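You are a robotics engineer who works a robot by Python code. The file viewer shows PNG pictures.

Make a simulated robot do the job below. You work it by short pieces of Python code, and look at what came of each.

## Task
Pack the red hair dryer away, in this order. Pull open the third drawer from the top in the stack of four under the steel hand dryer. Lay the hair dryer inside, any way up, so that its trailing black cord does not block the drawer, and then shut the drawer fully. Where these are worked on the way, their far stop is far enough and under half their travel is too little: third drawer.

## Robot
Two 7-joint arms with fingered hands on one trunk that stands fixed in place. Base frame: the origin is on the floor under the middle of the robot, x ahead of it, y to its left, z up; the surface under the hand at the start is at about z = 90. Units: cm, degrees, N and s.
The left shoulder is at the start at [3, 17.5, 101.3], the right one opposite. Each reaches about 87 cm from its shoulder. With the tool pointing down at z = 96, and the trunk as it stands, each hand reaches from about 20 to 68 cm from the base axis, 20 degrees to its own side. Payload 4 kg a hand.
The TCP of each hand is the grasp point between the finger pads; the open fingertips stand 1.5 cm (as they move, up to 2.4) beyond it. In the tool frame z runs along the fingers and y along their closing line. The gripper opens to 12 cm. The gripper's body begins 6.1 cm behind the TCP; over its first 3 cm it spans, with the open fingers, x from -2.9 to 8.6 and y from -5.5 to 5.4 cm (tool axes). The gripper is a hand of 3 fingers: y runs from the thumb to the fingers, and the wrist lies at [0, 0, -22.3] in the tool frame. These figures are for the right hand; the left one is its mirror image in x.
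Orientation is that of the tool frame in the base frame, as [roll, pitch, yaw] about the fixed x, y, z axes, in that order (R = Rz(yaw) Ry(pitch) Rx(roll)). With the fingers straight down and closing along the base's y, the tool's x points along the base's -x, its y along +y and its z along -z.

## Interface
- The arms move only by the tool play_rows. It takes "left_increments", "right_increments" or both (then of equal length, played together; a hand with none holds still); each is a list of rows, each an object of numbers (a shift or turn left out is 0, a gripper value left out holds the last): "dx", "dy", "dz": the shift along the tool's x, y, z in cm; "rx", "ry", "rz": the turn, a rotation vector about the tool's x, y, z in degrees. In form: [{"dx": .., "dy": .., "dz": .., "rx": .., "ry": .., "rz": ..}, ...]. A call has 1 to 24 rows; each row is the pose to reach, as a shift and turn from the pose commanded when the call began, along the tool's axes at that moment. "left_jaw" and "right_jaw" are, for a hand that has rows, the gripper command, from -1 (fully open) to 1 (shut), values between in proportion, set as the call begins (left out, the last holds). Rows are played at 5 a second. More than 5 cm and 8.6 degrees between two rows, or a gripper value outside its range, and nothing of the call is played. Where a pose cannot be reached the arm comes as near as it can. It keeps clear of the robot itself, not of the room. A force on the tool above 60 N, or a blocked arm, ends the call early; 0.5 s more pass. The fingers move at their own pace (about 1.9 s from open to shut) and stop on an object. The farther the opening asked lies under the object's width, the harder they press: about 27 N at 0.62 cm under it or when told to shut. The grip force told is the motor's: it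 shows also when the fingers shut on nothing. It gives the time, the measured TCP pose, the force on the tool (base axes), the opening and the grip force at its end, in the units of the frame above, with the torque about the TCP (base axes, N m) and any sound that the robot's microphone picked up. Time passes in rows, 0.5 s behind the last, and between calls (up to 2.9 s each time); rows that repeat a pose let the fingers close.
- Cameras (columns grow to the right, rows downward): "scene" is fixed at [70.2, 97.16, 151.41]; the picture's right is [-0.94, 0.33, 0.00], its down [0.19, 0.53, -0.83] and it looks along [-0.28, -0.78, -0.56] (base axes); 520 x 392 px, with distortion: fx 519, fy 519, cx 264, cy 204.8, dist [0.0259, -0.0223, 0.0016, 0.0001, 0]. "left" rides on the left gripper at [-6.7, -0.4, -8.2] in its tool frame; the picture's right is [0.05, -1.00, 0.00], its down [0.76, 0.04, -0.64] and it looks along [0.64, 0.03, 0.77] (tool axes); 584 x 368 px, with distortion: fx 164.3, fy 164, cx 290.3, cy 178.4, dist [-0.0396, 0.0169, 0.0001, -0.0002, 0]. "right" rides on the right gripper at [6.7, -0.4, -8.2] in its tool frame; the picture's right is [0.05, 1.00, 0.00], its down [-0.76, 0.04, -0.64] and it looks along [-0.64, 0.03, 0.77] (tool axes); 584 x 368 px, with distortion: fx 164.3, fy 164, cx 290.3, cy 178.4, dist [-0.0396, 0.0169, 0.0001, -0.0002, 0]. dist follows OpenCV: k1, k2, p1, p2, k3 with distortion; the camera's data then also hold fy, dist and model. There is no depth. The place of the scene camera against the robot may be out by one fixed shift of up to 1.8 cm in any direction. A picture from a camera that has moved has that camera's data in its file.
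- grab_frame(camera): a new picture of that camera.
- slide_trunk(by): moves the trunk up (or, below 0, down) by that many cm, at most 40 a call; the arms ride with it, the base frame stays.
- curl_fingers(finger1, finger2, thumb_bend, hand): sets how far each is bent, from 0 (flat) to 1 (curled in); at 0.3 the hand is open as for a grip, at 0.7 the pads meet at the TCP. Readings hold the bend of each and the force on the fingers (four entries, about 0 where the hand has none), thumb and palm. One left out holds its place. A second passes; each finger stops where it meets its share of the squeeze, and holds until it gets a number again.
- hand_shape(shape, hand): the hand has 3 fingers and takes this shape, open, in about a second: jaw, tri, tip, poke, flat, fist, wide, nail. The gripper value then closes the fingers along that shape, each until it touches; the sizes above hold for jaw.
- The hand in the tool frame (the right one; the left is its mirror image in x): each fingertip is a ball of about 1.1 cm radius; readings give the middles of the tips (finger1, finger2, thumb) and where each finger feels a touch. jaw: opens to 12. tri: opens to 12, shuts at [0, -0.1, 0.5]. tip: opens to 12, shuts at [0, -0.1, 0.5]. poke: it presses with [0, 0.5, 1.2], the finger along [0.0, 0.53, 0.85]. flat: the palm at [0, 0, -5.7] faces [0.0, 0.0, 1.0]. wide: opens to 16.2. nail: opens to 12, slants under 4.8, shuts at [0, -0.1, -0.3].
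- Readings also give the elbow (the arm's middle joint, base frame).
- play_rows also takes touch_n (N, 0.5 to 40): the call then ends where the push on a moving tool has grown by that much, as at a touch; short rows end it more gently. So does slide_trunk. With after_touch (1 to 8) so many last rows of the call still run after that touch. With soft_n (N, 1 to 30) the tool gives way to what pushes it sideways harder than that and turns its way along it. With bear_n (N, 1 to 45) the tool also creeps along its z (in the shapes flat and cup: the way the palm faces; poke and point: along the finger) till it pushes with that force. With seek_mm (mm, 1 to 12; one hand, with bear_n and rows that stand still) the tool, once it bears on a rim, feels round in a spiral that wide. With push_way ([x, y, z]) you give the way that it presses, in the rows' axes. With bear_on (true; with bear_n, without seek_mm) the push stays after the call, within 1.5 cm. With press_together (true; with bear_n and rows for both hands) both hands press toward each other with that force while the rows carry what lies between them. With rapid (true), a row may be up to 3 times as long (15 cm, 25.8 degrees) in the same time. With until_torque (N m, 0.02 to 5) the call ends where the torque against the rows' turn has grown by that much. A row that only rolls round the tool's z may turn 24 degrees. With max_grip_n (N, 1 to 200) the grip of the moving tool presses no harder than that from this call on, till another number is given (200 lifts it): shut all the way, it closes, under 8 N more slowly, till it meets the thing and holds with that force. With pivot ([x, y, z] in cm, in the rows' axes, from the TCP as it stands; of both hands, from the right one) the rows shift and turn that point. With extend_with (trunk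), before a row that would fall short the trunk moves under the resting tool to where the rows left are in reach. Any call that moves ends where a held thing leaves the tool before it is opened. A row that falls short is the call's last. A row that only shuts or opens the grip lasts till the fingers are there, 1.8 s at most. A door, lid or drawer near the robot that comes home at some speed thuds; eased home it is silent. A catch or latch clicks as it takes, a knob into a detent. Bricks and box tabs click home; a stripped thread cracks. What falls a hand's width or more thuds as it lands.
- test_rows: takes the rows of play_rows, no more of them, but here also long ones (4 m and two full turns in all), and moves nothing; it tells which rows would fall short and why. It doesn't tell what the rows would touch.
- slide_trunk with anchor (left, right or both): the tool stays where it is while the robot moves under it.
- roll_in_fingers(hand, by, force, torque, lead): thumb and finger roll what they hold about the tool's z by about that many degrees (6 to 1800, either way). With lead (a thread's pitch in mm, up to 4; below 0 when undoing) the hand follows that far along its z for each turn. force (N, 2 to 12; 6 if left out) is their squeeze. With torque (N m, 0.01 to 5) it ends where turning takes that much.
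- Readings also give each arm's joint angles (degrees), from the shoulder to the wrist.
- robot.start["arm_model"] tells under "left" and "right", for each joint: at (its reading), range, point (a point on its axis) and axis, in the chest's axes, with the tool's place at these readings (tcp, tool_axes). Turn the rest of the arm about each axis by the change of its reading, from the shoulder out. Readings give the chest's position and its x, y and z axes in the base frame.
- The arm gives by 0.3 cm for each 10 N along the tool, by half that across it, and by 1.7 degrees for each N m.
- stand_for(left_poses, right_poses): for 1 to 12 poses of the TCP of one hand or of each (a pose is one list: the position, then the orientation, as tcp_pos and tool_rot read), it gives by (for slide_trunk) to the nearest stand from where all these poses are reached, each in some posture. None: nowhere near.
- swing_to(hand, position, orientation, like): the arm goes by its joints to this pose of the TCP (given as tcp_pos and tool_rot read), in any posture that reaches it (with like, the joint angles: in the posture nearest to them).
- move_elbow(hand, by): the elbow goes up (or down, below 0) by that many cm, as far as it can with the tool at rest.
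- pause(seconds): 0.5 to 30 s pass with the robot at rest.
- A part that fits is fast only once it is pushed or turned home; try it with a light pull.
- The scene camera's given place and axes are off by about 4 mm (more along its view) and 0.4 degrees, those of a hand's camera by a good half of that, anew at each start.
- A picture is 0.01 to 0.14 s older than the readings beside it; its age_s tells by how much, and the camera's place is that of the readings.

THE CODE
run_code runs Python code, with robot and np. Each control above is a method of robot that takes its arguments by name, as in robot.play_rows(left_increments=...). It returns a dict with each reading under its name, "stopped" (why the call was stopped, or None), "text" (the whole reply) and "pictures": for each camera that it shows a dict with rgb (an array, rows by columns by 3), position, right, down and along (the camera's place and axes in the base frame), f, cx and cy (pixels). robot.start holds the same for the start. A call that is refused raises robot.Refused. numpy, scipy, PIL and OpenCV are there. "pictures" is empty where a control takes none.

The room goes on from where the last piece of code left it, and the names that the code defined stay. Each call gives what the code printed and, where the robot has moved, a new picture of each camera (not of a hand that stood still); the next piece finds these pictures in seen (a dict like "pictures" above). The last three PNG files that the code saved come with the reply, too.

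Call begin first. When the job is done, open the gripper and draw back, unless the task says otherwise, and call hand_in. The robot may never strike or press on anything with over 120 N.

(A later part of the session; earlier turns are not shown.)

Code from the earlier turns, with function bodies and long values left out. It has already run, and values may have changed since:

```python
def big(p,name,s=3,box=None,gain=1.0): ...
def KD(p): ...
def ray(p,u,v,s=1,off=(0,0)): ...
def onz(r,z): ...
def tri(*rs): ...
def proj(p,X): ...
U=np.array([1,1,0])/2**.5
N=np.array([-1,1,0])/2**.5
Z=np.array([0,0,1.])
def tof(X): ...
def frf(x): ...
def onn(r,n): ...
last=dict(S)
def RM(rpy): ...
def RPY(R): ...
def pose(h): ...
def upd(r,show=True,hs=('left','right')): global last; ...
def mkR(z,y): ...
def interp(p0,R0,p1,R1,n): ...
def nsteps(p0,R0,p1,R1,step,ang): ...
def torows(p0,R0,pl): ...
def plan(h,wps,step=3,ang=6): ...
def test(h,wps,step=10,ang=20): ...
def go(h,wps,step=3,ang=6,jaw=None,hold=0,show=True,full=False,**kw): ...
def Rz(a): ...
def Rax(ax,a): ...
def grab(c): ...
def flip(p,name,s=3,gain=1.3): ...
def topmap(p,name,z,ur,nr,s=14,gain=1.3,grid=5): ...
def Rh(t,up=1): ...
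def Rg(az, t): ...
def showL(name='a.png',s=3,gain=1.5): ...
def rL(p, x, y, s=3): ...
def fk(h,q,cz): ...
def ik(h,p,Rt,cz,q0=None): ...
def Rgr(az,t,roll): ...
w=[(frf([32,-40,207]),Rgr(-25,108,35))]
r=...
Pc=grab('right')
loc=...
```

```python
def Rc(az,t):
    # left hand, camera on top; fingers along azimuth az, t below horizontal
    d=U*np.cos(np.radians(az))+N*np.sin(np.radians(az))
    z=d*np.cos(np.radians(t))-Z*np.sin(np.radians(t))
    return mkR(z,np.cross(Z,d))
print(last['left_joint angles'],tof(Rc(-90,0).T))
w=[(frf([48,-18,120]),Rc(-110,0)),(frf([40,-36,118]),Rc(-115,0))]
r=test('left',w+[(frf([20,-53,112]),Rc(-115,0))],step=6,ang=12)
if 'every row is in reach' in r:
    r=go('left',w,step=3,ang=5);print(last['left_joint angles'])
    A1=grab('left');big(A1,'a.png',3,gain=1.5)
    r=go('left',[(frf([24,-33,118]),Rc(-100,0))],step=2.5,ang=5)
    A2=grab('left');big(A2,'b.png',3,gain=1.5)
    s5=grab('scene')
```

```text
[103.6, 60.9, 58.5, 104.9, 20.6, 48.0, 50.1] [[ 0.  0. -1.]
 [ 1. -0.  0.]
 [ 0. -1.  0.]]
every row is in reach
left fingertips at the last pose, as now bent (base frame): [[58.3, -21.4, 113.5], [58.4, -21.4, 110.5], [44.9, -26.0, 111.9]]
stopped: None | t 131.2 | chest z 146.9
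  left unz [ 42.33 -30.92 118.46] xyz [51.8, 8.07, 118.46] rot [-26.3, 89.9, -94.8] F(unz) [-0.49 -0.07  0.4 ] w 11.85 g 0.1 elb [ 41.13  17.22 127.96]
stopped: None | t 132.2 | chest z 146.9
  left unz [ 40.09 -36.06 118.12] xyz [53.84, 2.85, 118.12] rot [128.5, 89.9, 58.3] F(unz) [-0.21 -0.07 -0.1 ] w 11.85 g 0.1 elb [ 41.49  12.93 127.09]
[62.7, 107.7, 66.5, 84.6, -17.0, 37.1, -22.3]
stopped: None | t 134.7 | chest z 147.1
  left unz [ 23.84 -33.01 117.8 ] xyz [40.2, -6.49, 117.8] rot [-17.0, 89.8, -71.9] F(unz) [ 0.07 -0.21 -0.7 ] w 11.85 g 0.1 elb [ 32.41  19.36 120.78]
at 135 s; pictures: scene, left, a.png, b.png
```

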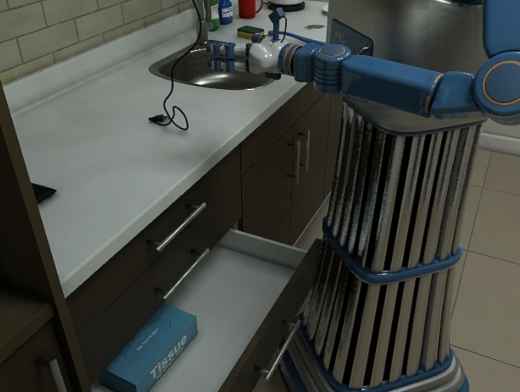

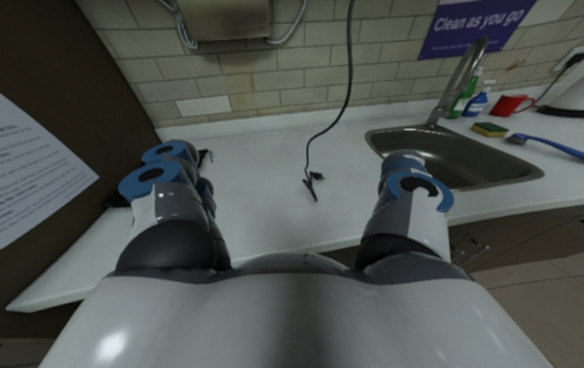

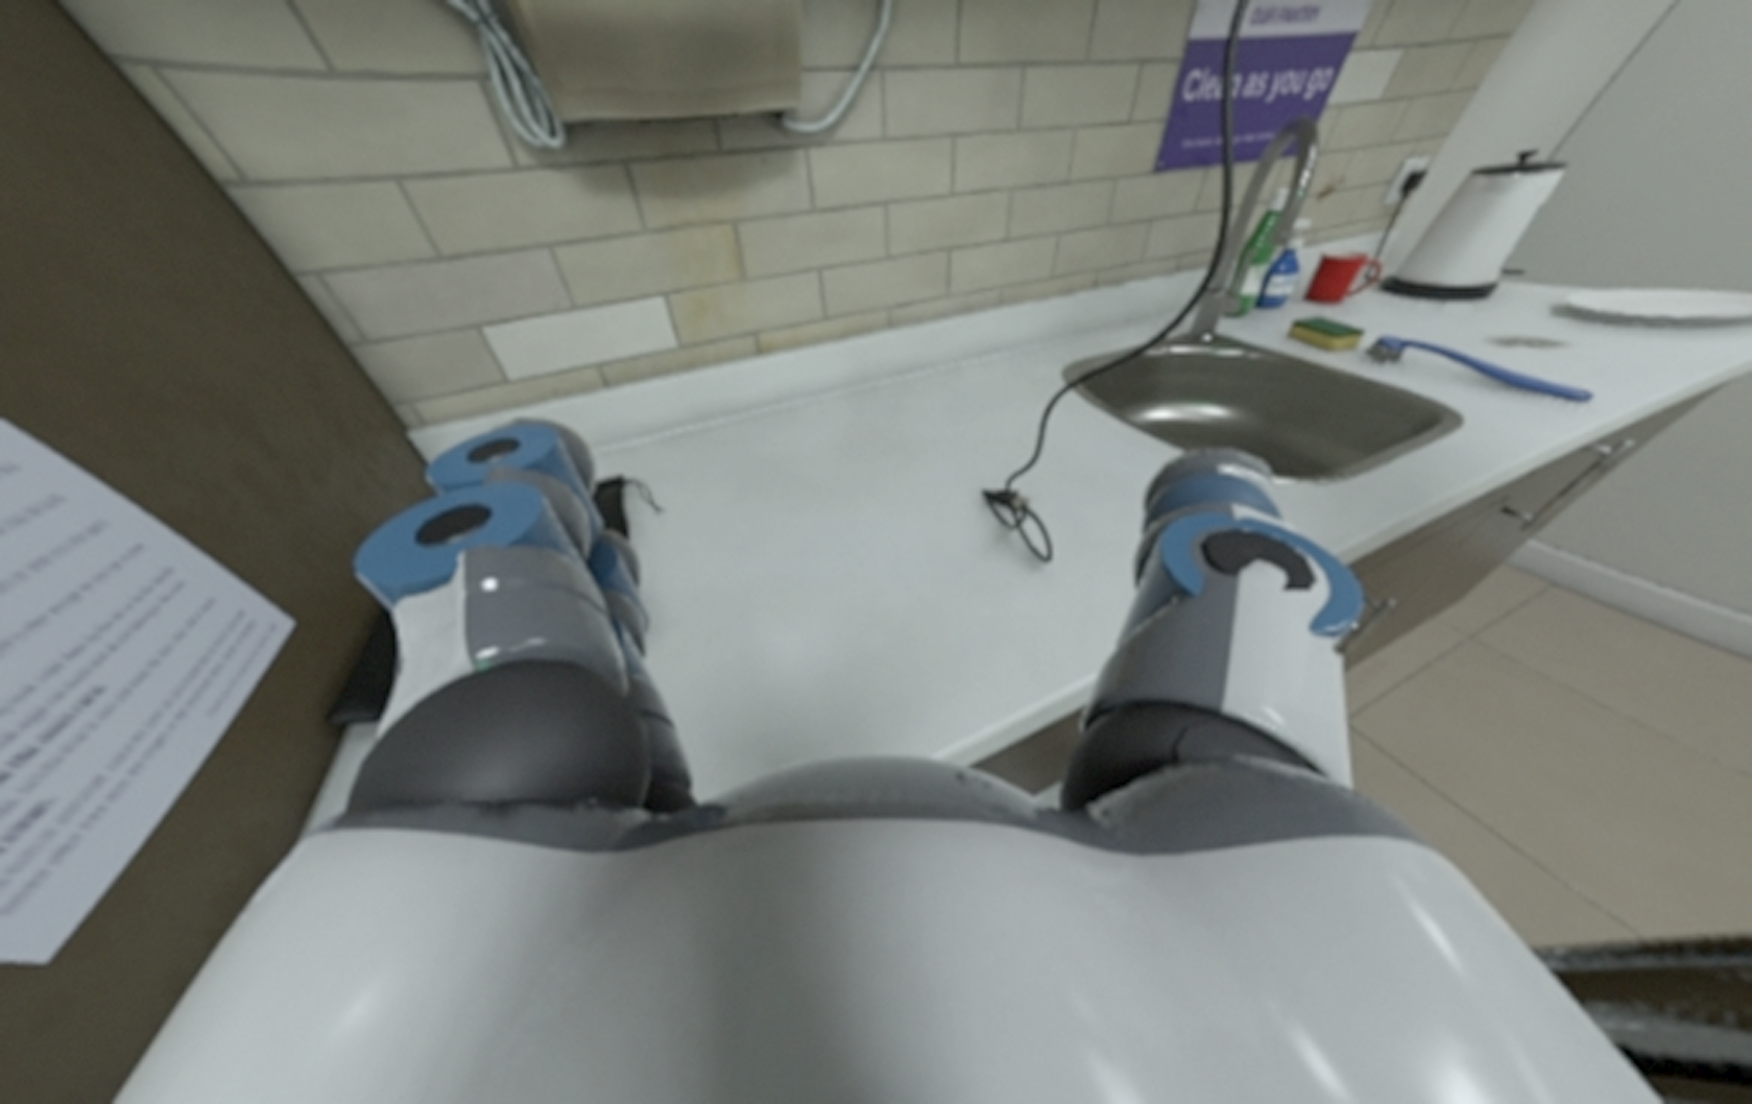

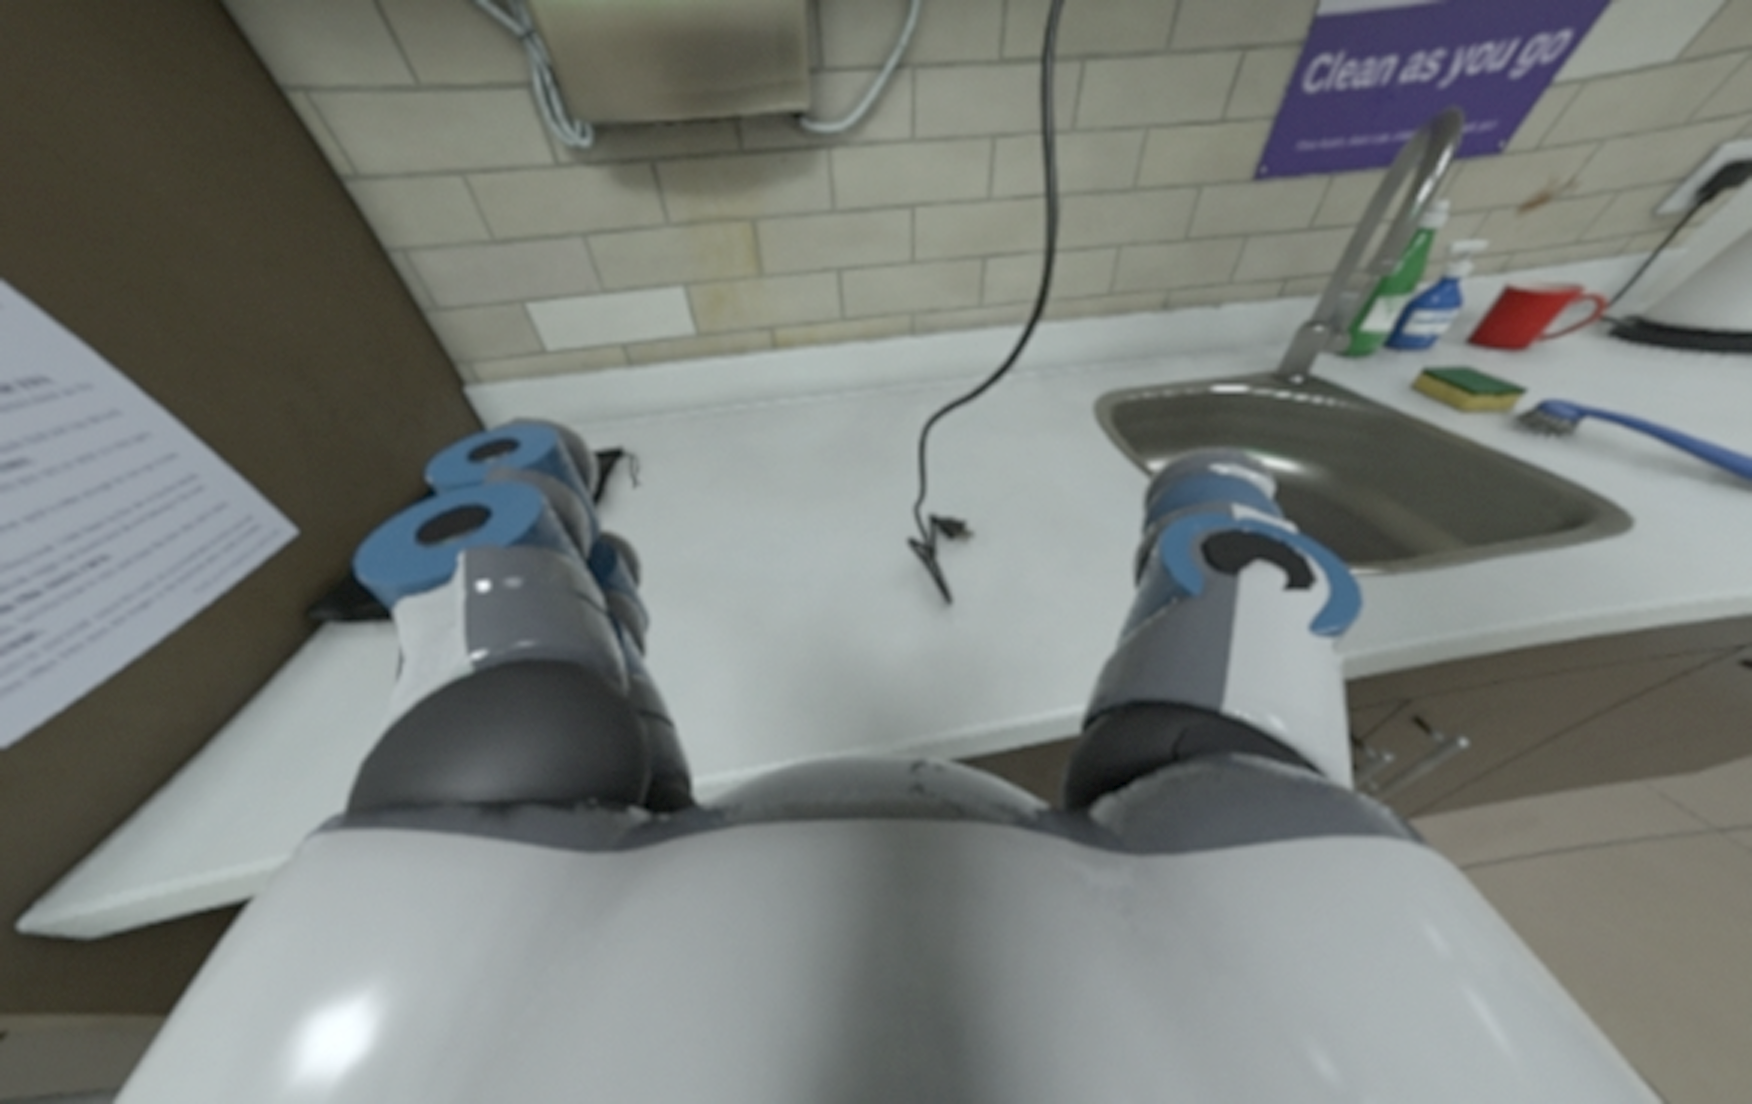

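```python
def dens(pts,n=30):
    pts=np.array(pts,float);return np.vstack([np.linspace(a,b,n,endpoint=False) for a,b in zip(pts[:-1],pts[1:])])
def curve(pa,A,pb,B,sa=3,sb=3):
    rb=[ray(pb,*b,sb) for b in dens(B)];out=[]
    for a in A:
        ra=ray(pa,*a,sa);c=[tri(ra,b) for b in rb]
        ds=[abs((b[0]-ra[0])@np.cross(ra[1],b[1]))/np.linalg.norm(np.cross(ra[1],b[1])) for b in rb]
        i=int(np.argmin(ds));out.append(c[i][0]);print(a,tof(c[i][0]),round(ds[i],2))
    return np.array(out)
cA1=[(1243,0),(1231,50),(1228,100),(1228,160),(1226,215),(1217,260),(1195,303),(1150,343),(1100,367),(1065,390),(1045,418),(1037,455),(1010,478)]
cA2=[(1058,0),(1049,50),(1047,100),(1050,160),(1052,215),(1049,265),(1038,310),(1018,350),(990,383),(950,408),(928,425),(922,460),(922,495),(917,512)]
C=curve(A2,cA2,A1,cA1)
print(proj(s5,C)*5)
```

```text
(1058, 0) [ 12.42 -51.58 128.39] 0.0
(1049, 50) [ 12.71 -51.18 126.95] 0.01
(1047, 100) [ 12.82 -50.54 125.39] 0.02
(1050, 160) [ 12.7  -49.74 123.37] 0.03
(1052, 215) [ 12.61 -48.99 121.39] 0.04
(1049, 265) [ 12.73 -48.34 119.51] 0.0
(1038, 310) [ 13.16 -47.94 117.66] 0.02
(1018, 350) [ 13.92 -47.94 115.86] 0.02
(990, 383) [ 14.73 -49.11 113.77] 0.01
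(950, 408) [ 16.01 -51.84 111.22] 0.01
(928, 425) [ 17.03 -53.11 109.59] 0.0
(922, 460) [ 16.97 -54.75 105.98] 0.02
(922, 495) [ 16.66 -55.79 102.13] 0.01
(917, 512) [ 16.49 -58.06  98.91] 0.24
[[ 920.94 -122.13]
 [ 927.66  -86.05]
 [ 941.43  -47.37]
 [ 961.31    0.64]
 [ 979.54   46.91]
 [ 993.19   91.16]
 [ 998.67  135.19]
 [ 992.9   178.58]
 [ 965.81  224.79]
 [ 906.8   277.86]
 [ 875.82  313.91]
 [ 855.6   380.97]
 [ 849.38  450.07]
 [ 820.64  501.56]]
at 135 s; pictures: none, as the robot has not moved
```

```python
RC=Rc(-105,19);pc=frf([12.65,-49.25,122.1]);zc=RC[:,2]
r=test('left',[(pc-9*zc,RC),(pc,RC),(frf([30,-48,158]),RC),(frf([25,-31,158]),RC)],step=5,ang=10)
if 'every row is in reach' in r:
    r=go('left',[(pc-9*zc,RC)],step=2,ang=4,jaw=0.0,hold=2)
    A3=grab('left')
    r=go('left',[(pc-0.4*zc,RC)],step=1,hold=2)
    A4=grab('left');big(A4,'a.png',3,gain=1.5)
    print(proj(A4,C)*3+1, last['left_fingertips'])
    big(grab('scene'),'b.png',8,(130,0,290,140),gain=1.5)
```

```text
every row is in reach
left fingertips at the last pose, as now bent (base frame): [[46.1, -1.7, 159.4], [45.7, -0.8, 156.6], [33.4, -8.2, 158.0]]
stopped: None | t 136.9 | chest z 147.09
  left unz [ 14.93 -40.94 125.15] xyz [39.51, -18.39, 125.15] rot [179.8, 70.6, 119.7] F(unz) [ 0.14 -0.28  0.1 ] w 5.98 g 0.0 elb [ 44.7   -2.07 138.63]
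stopped: None | t 139.5 | chest z 146.95
  left unz [ 12.7  -48.89 122.13] xyz [43.55, -25.59, 122.13] rot [179.8, 70.6, 119.7] F(unz) [ 0.64 -0.21  0.5 ] w 5.99 g 0.1 elb [ 40.09  -8.   135.88]
[[809.48 133.97]
 [811.33 254.48]
 [826.92 361.25]
 [854.26 464.42]
 [873.43 541.47]
 [879.67 599.92]
 [871.96 642.24]
 [851.87 667.52]
 [827.05 659.44]
 [791.41 625.63]
 [771.9  619.3 ]
 [782.6  616.11]
 [797.06 622.4 ]
 [801.29 609.12]] [[-1.47, 4.0, 0.45], [1.51, 4.02, 0.52], [-0.01, -4.18, 0.28]]
at 139 s; pictures: scene, left, a.png, b.png
```

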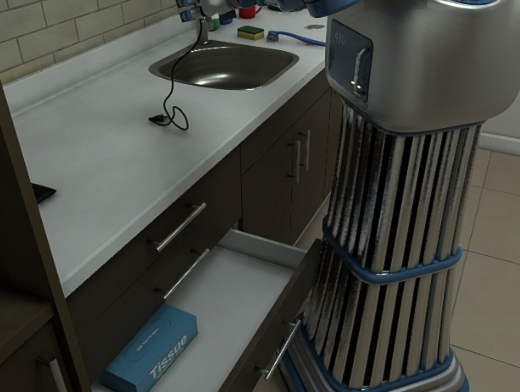

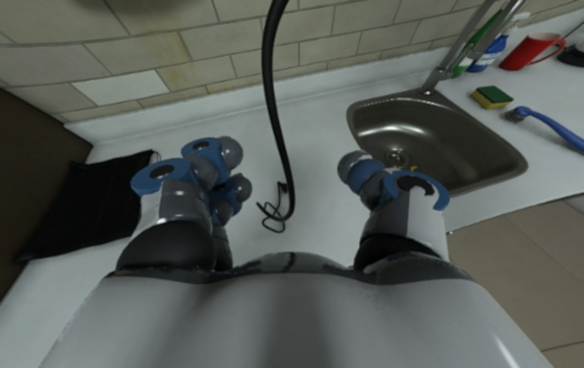

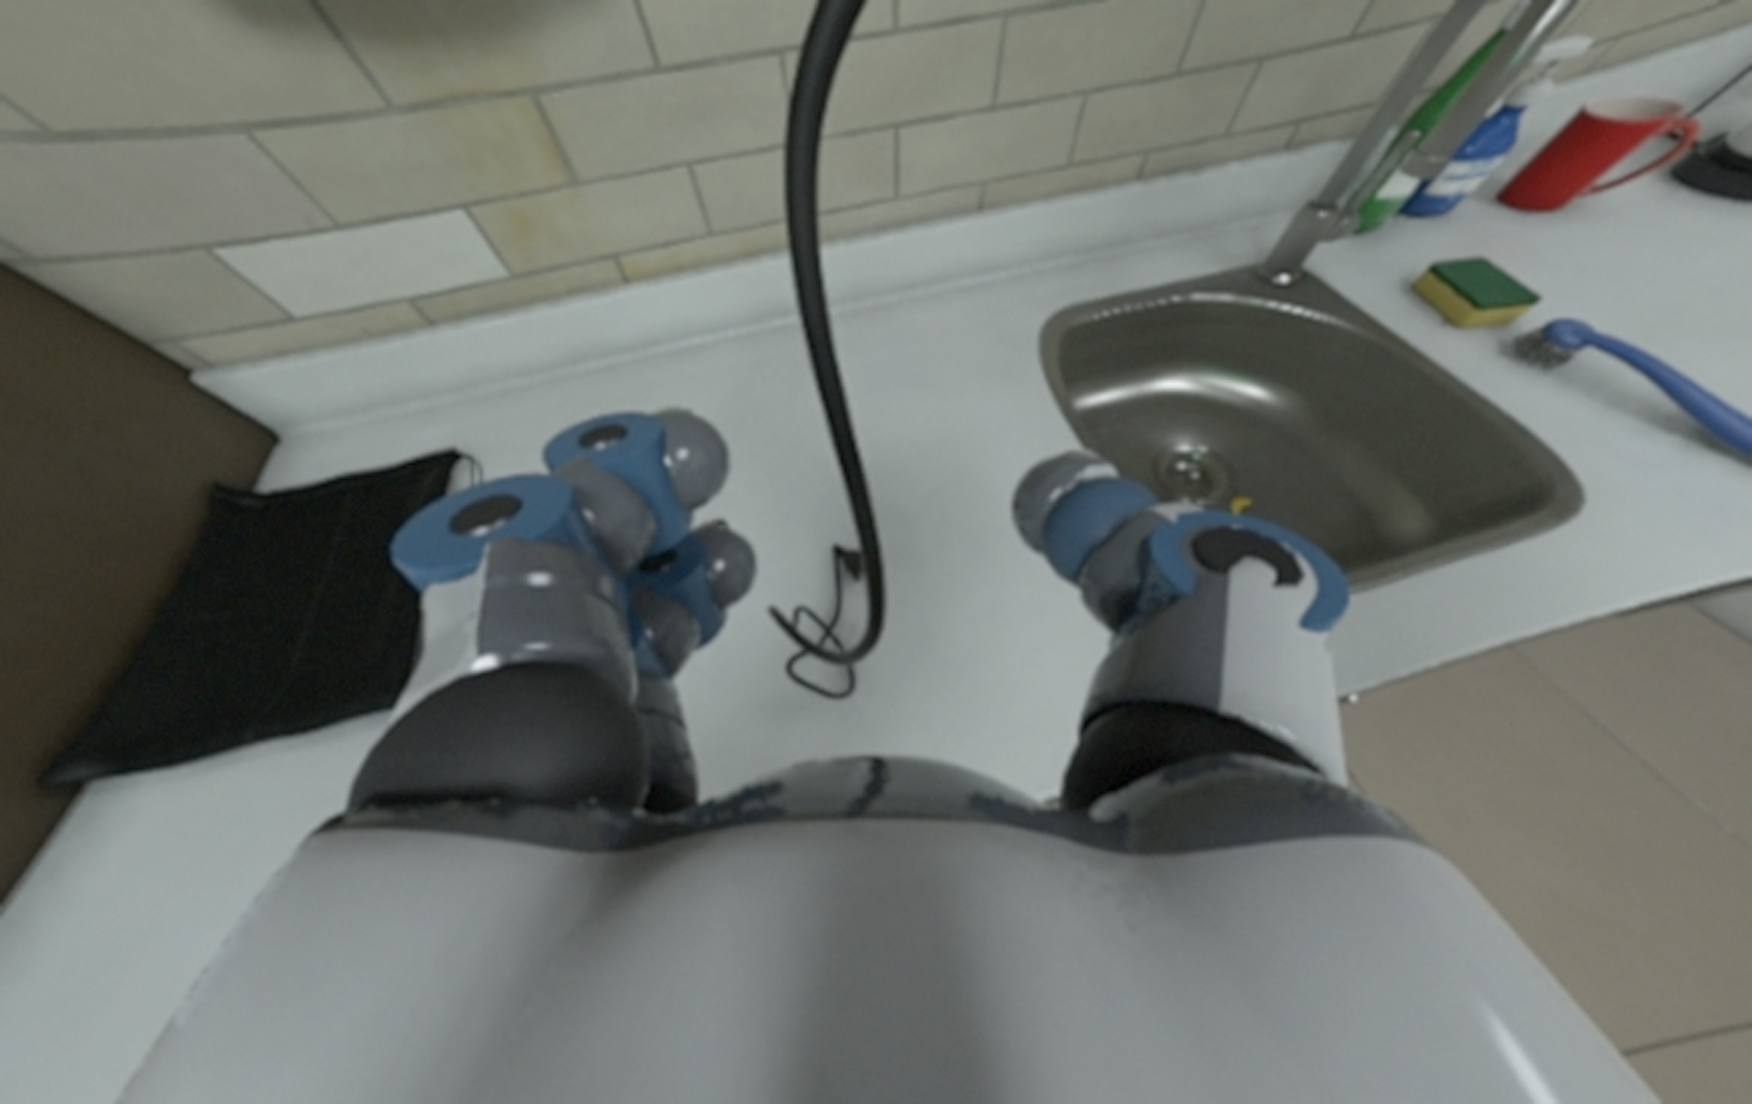

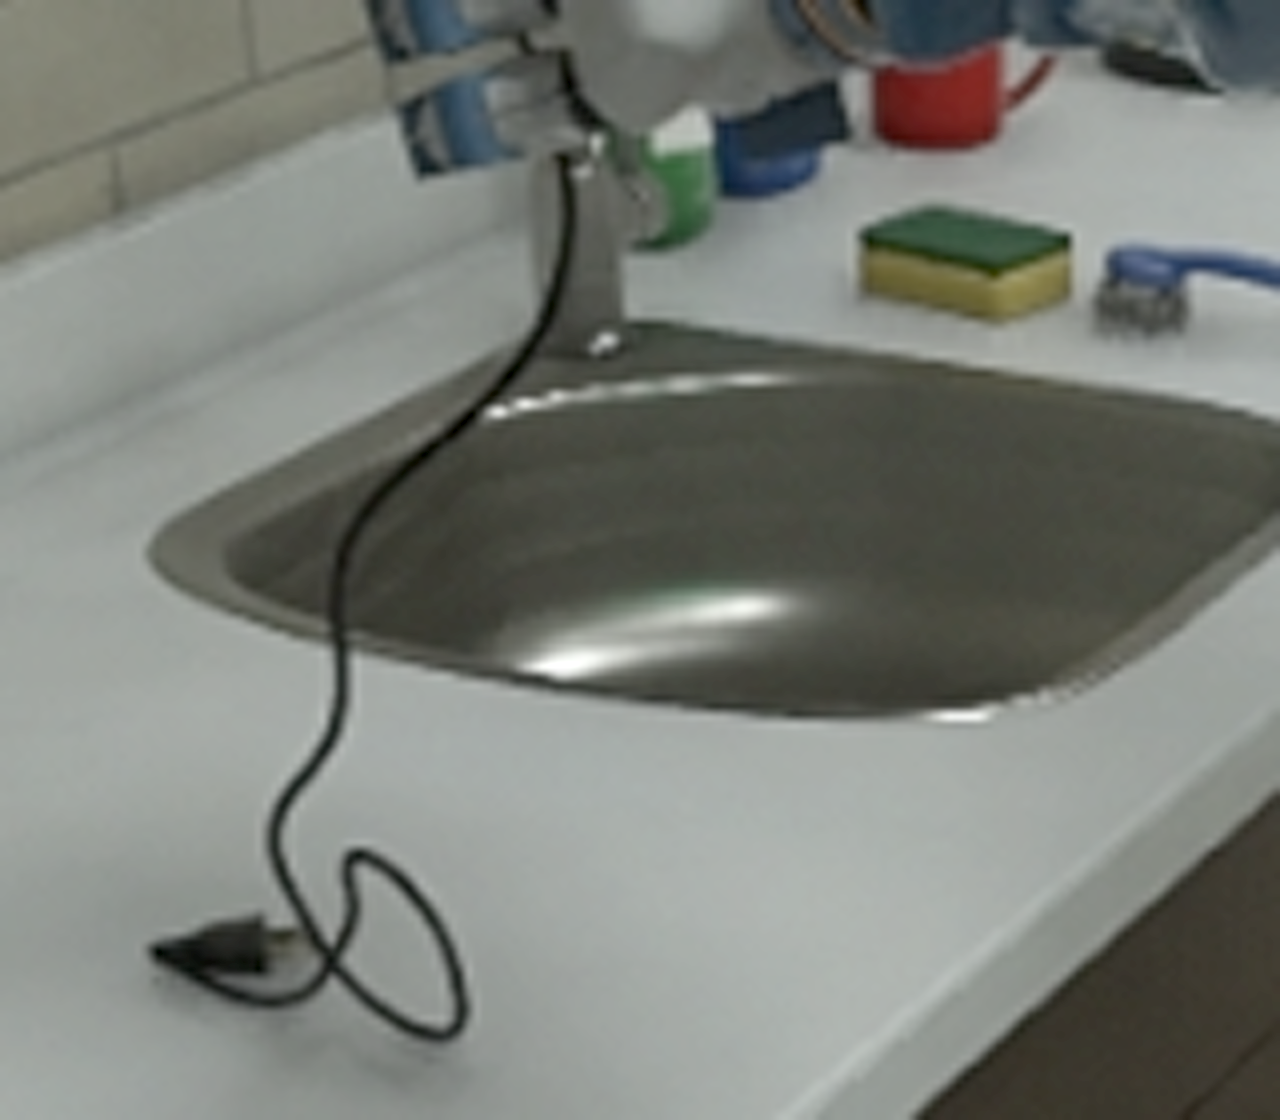

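```python
r=go('left',[(pc-0.25*zc,RC)],jaw=1,hold=11,max_grip_n=12)
print(r.get('left_touch'),r['left_finger forces'],r['left_fingertips'])
A5=grab('left');big(A5,'a.png',6,(200,80,400,260),gain=1.5)
r=go('left',[(pc+6*Z,RC)],step=0.8,hold=2)
print(r.get('left_touch'),r['left_finger forces'],r['left_fingertips'])
A6=grab('left');big(A6,'b.png',6,(200,80,400,260),gain=1.5)
```

```text
stopped: None | t 142.3 | chest z 146.95
  left unz [ 12.7  -48.97 122.23] xyz [43.61, -25.65, 122.23] rot [180.0, 71.5, 119.9] F(unz) [-0.21  0.21 -0.7 ] w 0.0 g 2.9 elb [ 40.14  -7.93 135.85]
None [0.0, 0.0, 0.1, 0.1, 0.0, 0.0] [[-1.58, 1.26, 0.87], [1.55, 0.92, 0.77], [0.01, -1.25, 0.62]]
stopped: None | t 145.4 | chest z 146.95
  left unz [ 12.6  -49.3  128.22] xyz [43.77, -25.95, 128.22] rot [179.9, 71.0, 120.2] F(unz) [ 0.71 -0.99  0.5 ] w 0.0 g 12.1 elb [ 41.    -9.67 141.02]
None [0.0, 0.0, 0.0, 0.0, 0.1, 0.1] [[-1.4, 0.78, 0.63], [1.35, 0.91, 0.67], [0.04, -1.06, 0.52]]
at 145 s; pictures: scene, left, a.png, b.png
```

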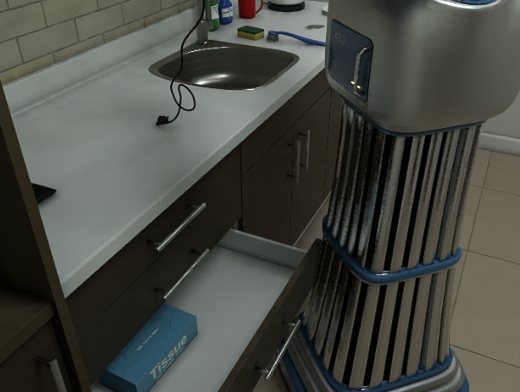

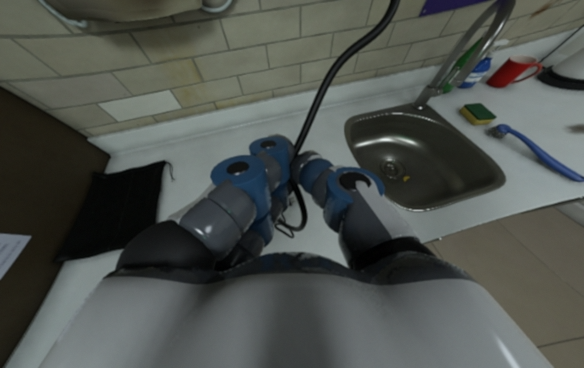

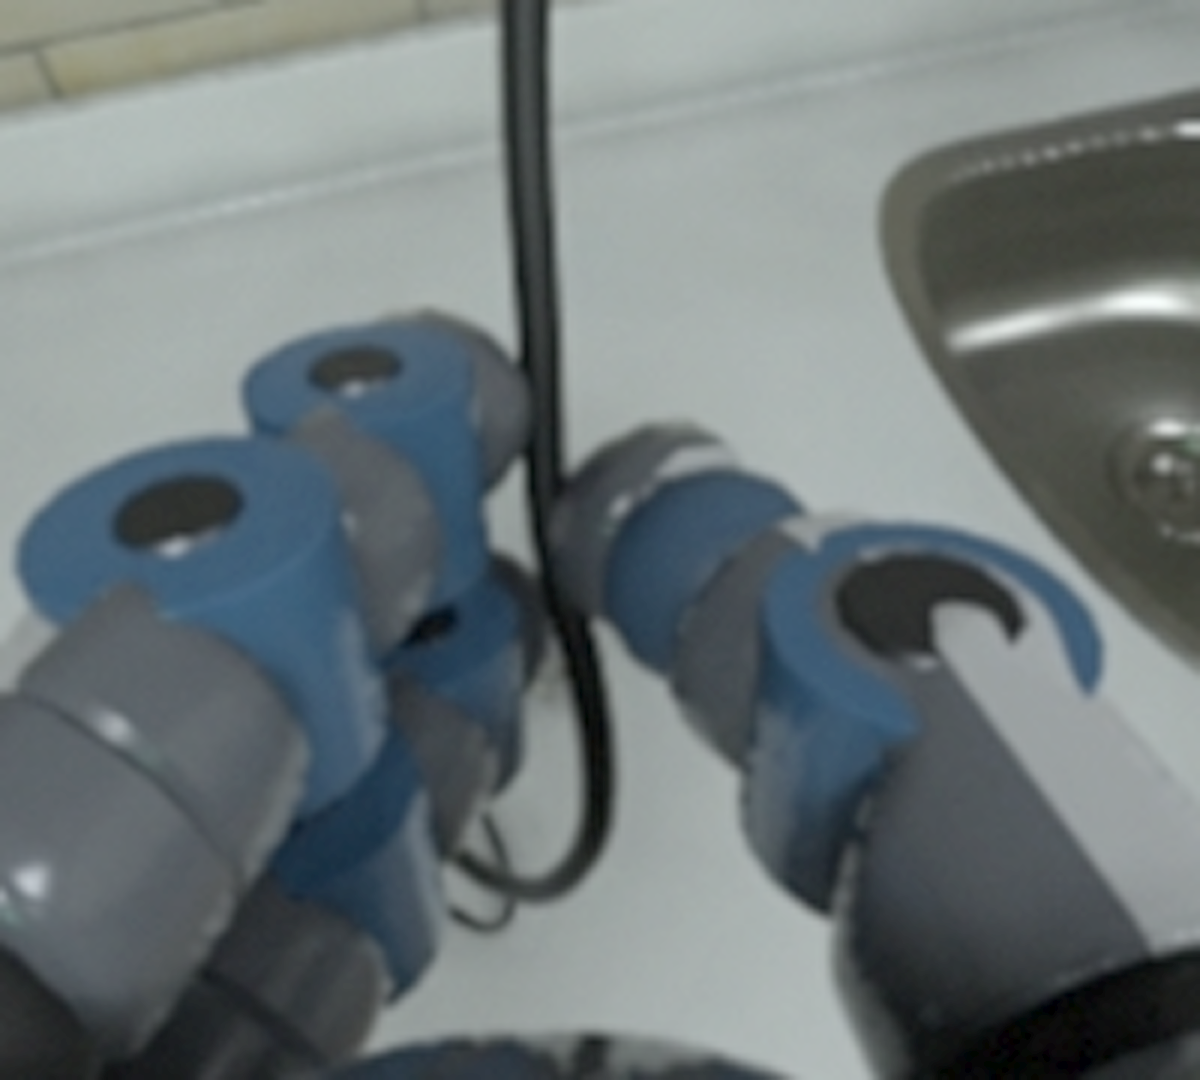

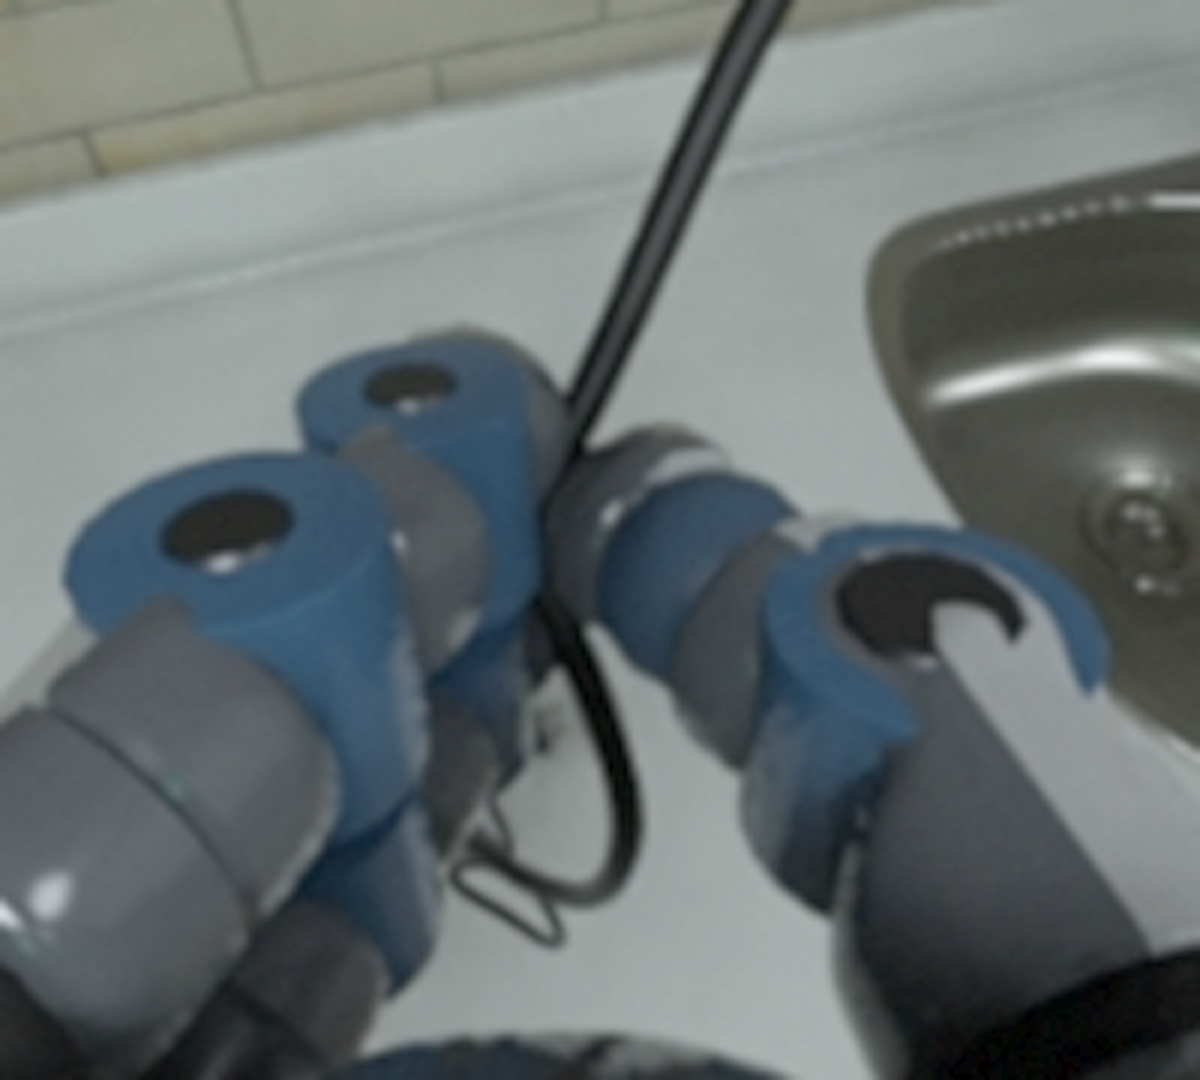

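```python
r=go('left',[(frf([18,-50,148]),RC)],step=1.0,hold=3)
upd(robot.pause(seconds=1),False)
A6=grab('left');big(A6,'a.png',4,(130,0,460,280),gain=1.5)
big(grab('scene'),'b.png',5,(60,0,340,240),gain=1.5)
```

```text
stopped: None | t 150.7 | chest z 147.13
  left unz [ 18.09 -49.93 148.04] xyz [48.1, -22.51, 148.04] rot [-179.9, 70.9, 119.9] F(unz) [ 1.27  0.14 -1.9 ] w 0.0 g 12.0 elb [ 41.32  -5.04 160.77]
at 153 s; pictures: scene, left, a.png, b.png
```

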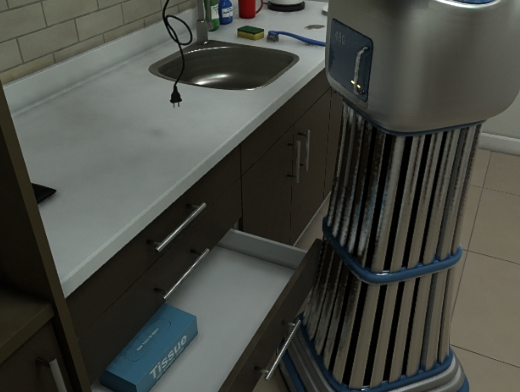

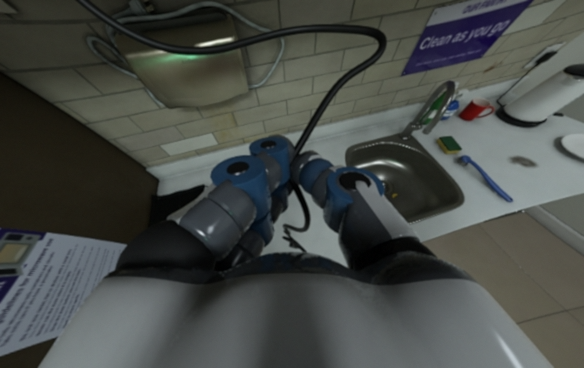

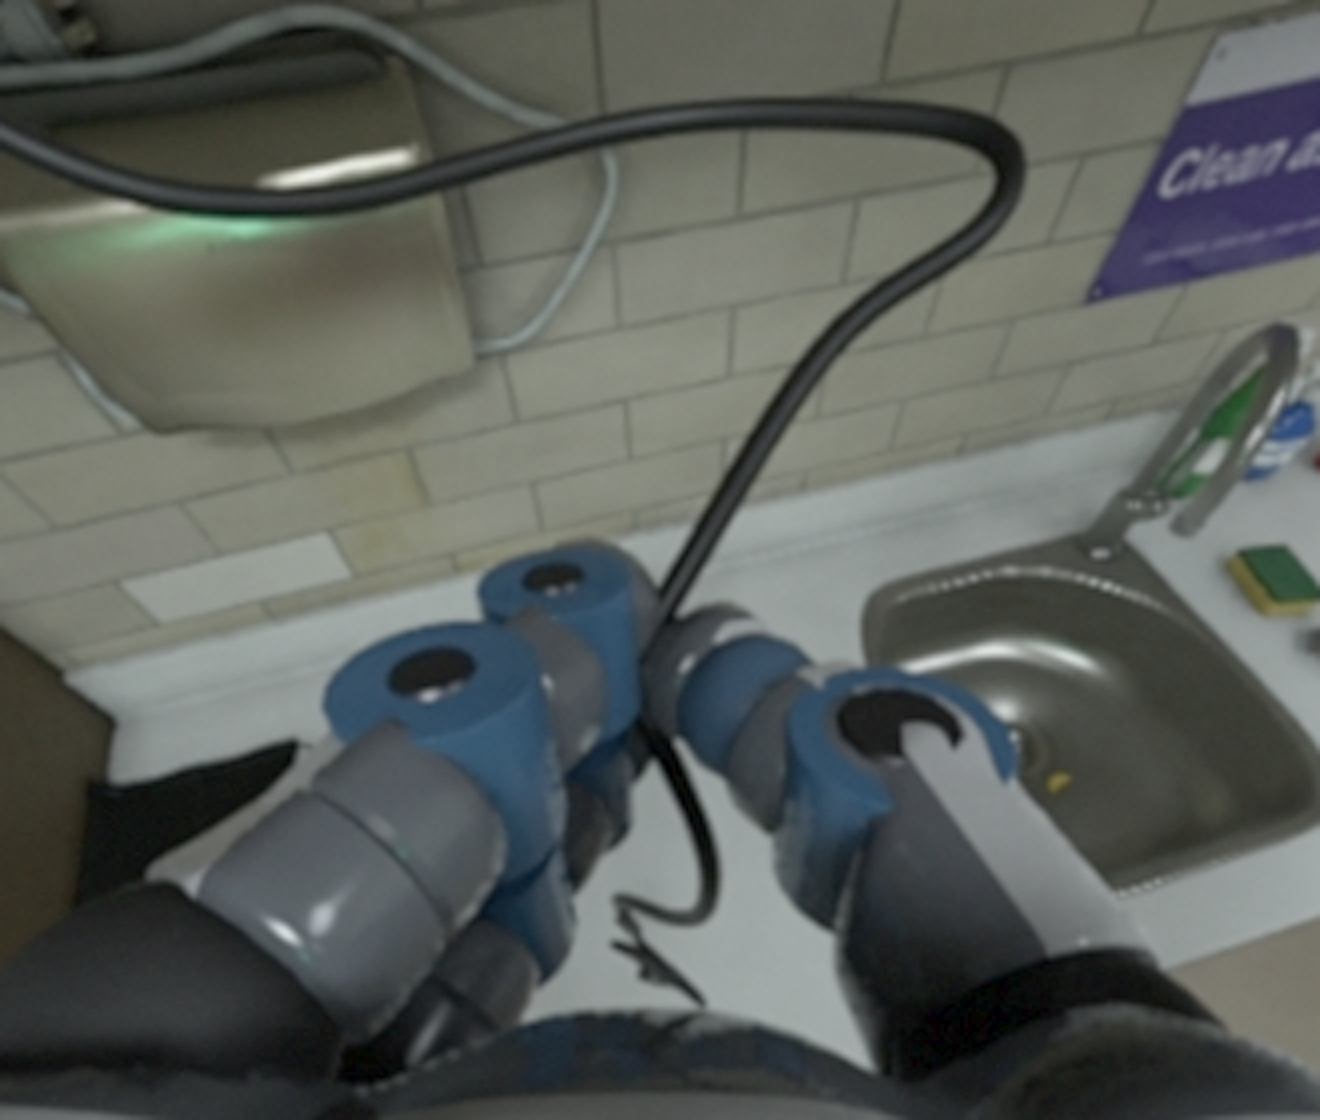

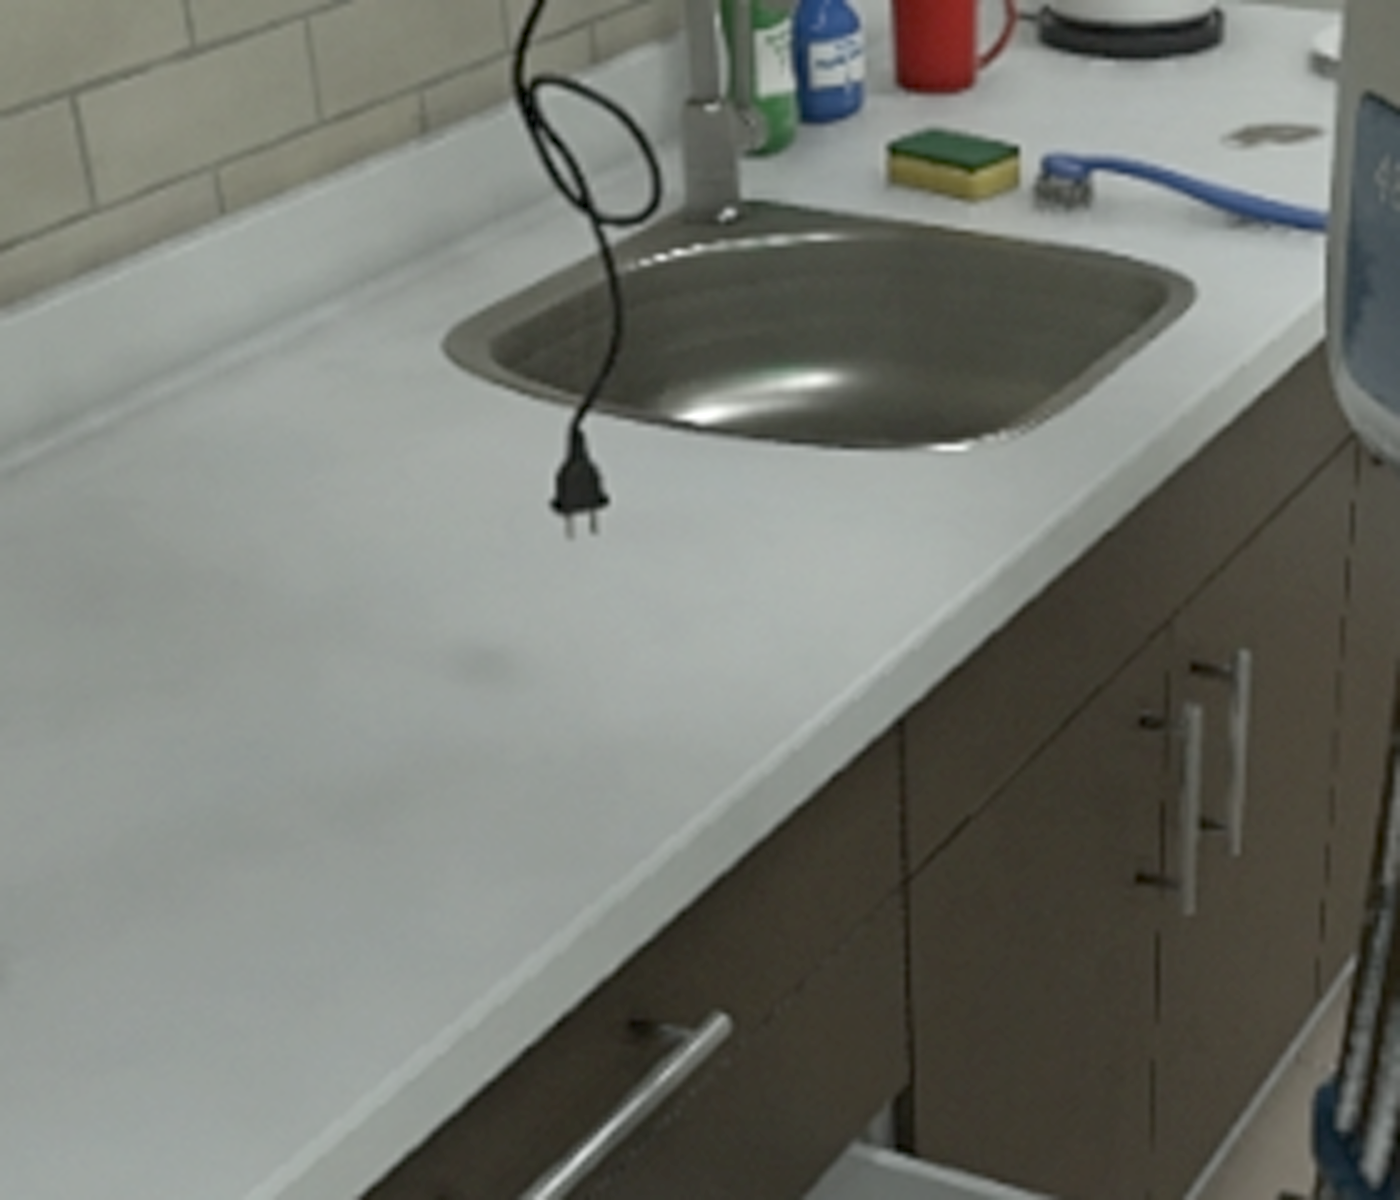

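```python
def go2(L,Rr,step=1.5,ang=3,hold=0,dry=False,**kw):
    n=max(nsteps(*pose('left'),np.array(L[0]),L[1],step,ang),nsteps(*pose('right'),np.array(Rr[0]),Rr[1],step,ang))
    a=interp(*pose('left'),np.array(L[0]),L[1],n);b=interp(*pose('right'),np.array(Rr[0]),Rr[1],n)
    k=max(1,int(np.ceil(n/20)));idx=sorted(set(list(range(k-1,n,k))+[n-1]))
    t=robot.test_rows(left_increments=torows(*pose('left'),[a[i] for i in idx]),right_increments=torows(*pose('right'),[b[i] for i in idx]))
    if 'every row is in reach' not in t or dry: print(t['text']);return None
    a+=[a[-1]]*hold;b+=[b[-1]]*hold
    while a:
        ca,a,cb,b=a[:24],a[24:],b[:24],b[24:]
        r=robot.play_rows(left_increments=torows(*pose('left'),ca),right_increments=torows(*pose('right'),cb),**kw);upd(r)
        if r['stopped'] or np.linalg.norm(pose('left')[0]-ca[-1][0])>1.5 or np.linalg.norm(pose('right')[0]-cb[-1][0])>1.5: print('ENDED');break
    return r
r=go2((frf([22,-30,148]),Rc(-130,20)),(frf([32,-24,204]),Rgr(-28,100,20)),step=1.0,ang=2)
upd(robot.pause(seconds=1),False)
big(grab('scene'),'b.png',3,gain=1.5)
```

```text
stopped: None | t 158.4 | chest z 147.13
  left unz [ 21.9 -30.  148. ] xyz [36.7, -5.73, 148.0] rot [179.5, 70.2, 94.8] F(unz) [ 0.42  0.57 -0.9 ] w 0.0 g 12.1 elb [ 41.6   14.22 166.1 ]
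  right unz [ 31.76 -23.7  203.81] xyz [39.22, 5.7, 203.81] rot [62.6, -67.5, 132.4] F(unz) [ 0.64  0.07 -3.  ] w 5.23 g 26.8 elb [-10.67 -19.07 180.21]
at 160 s; pictures: scene, right, left, b.png
```

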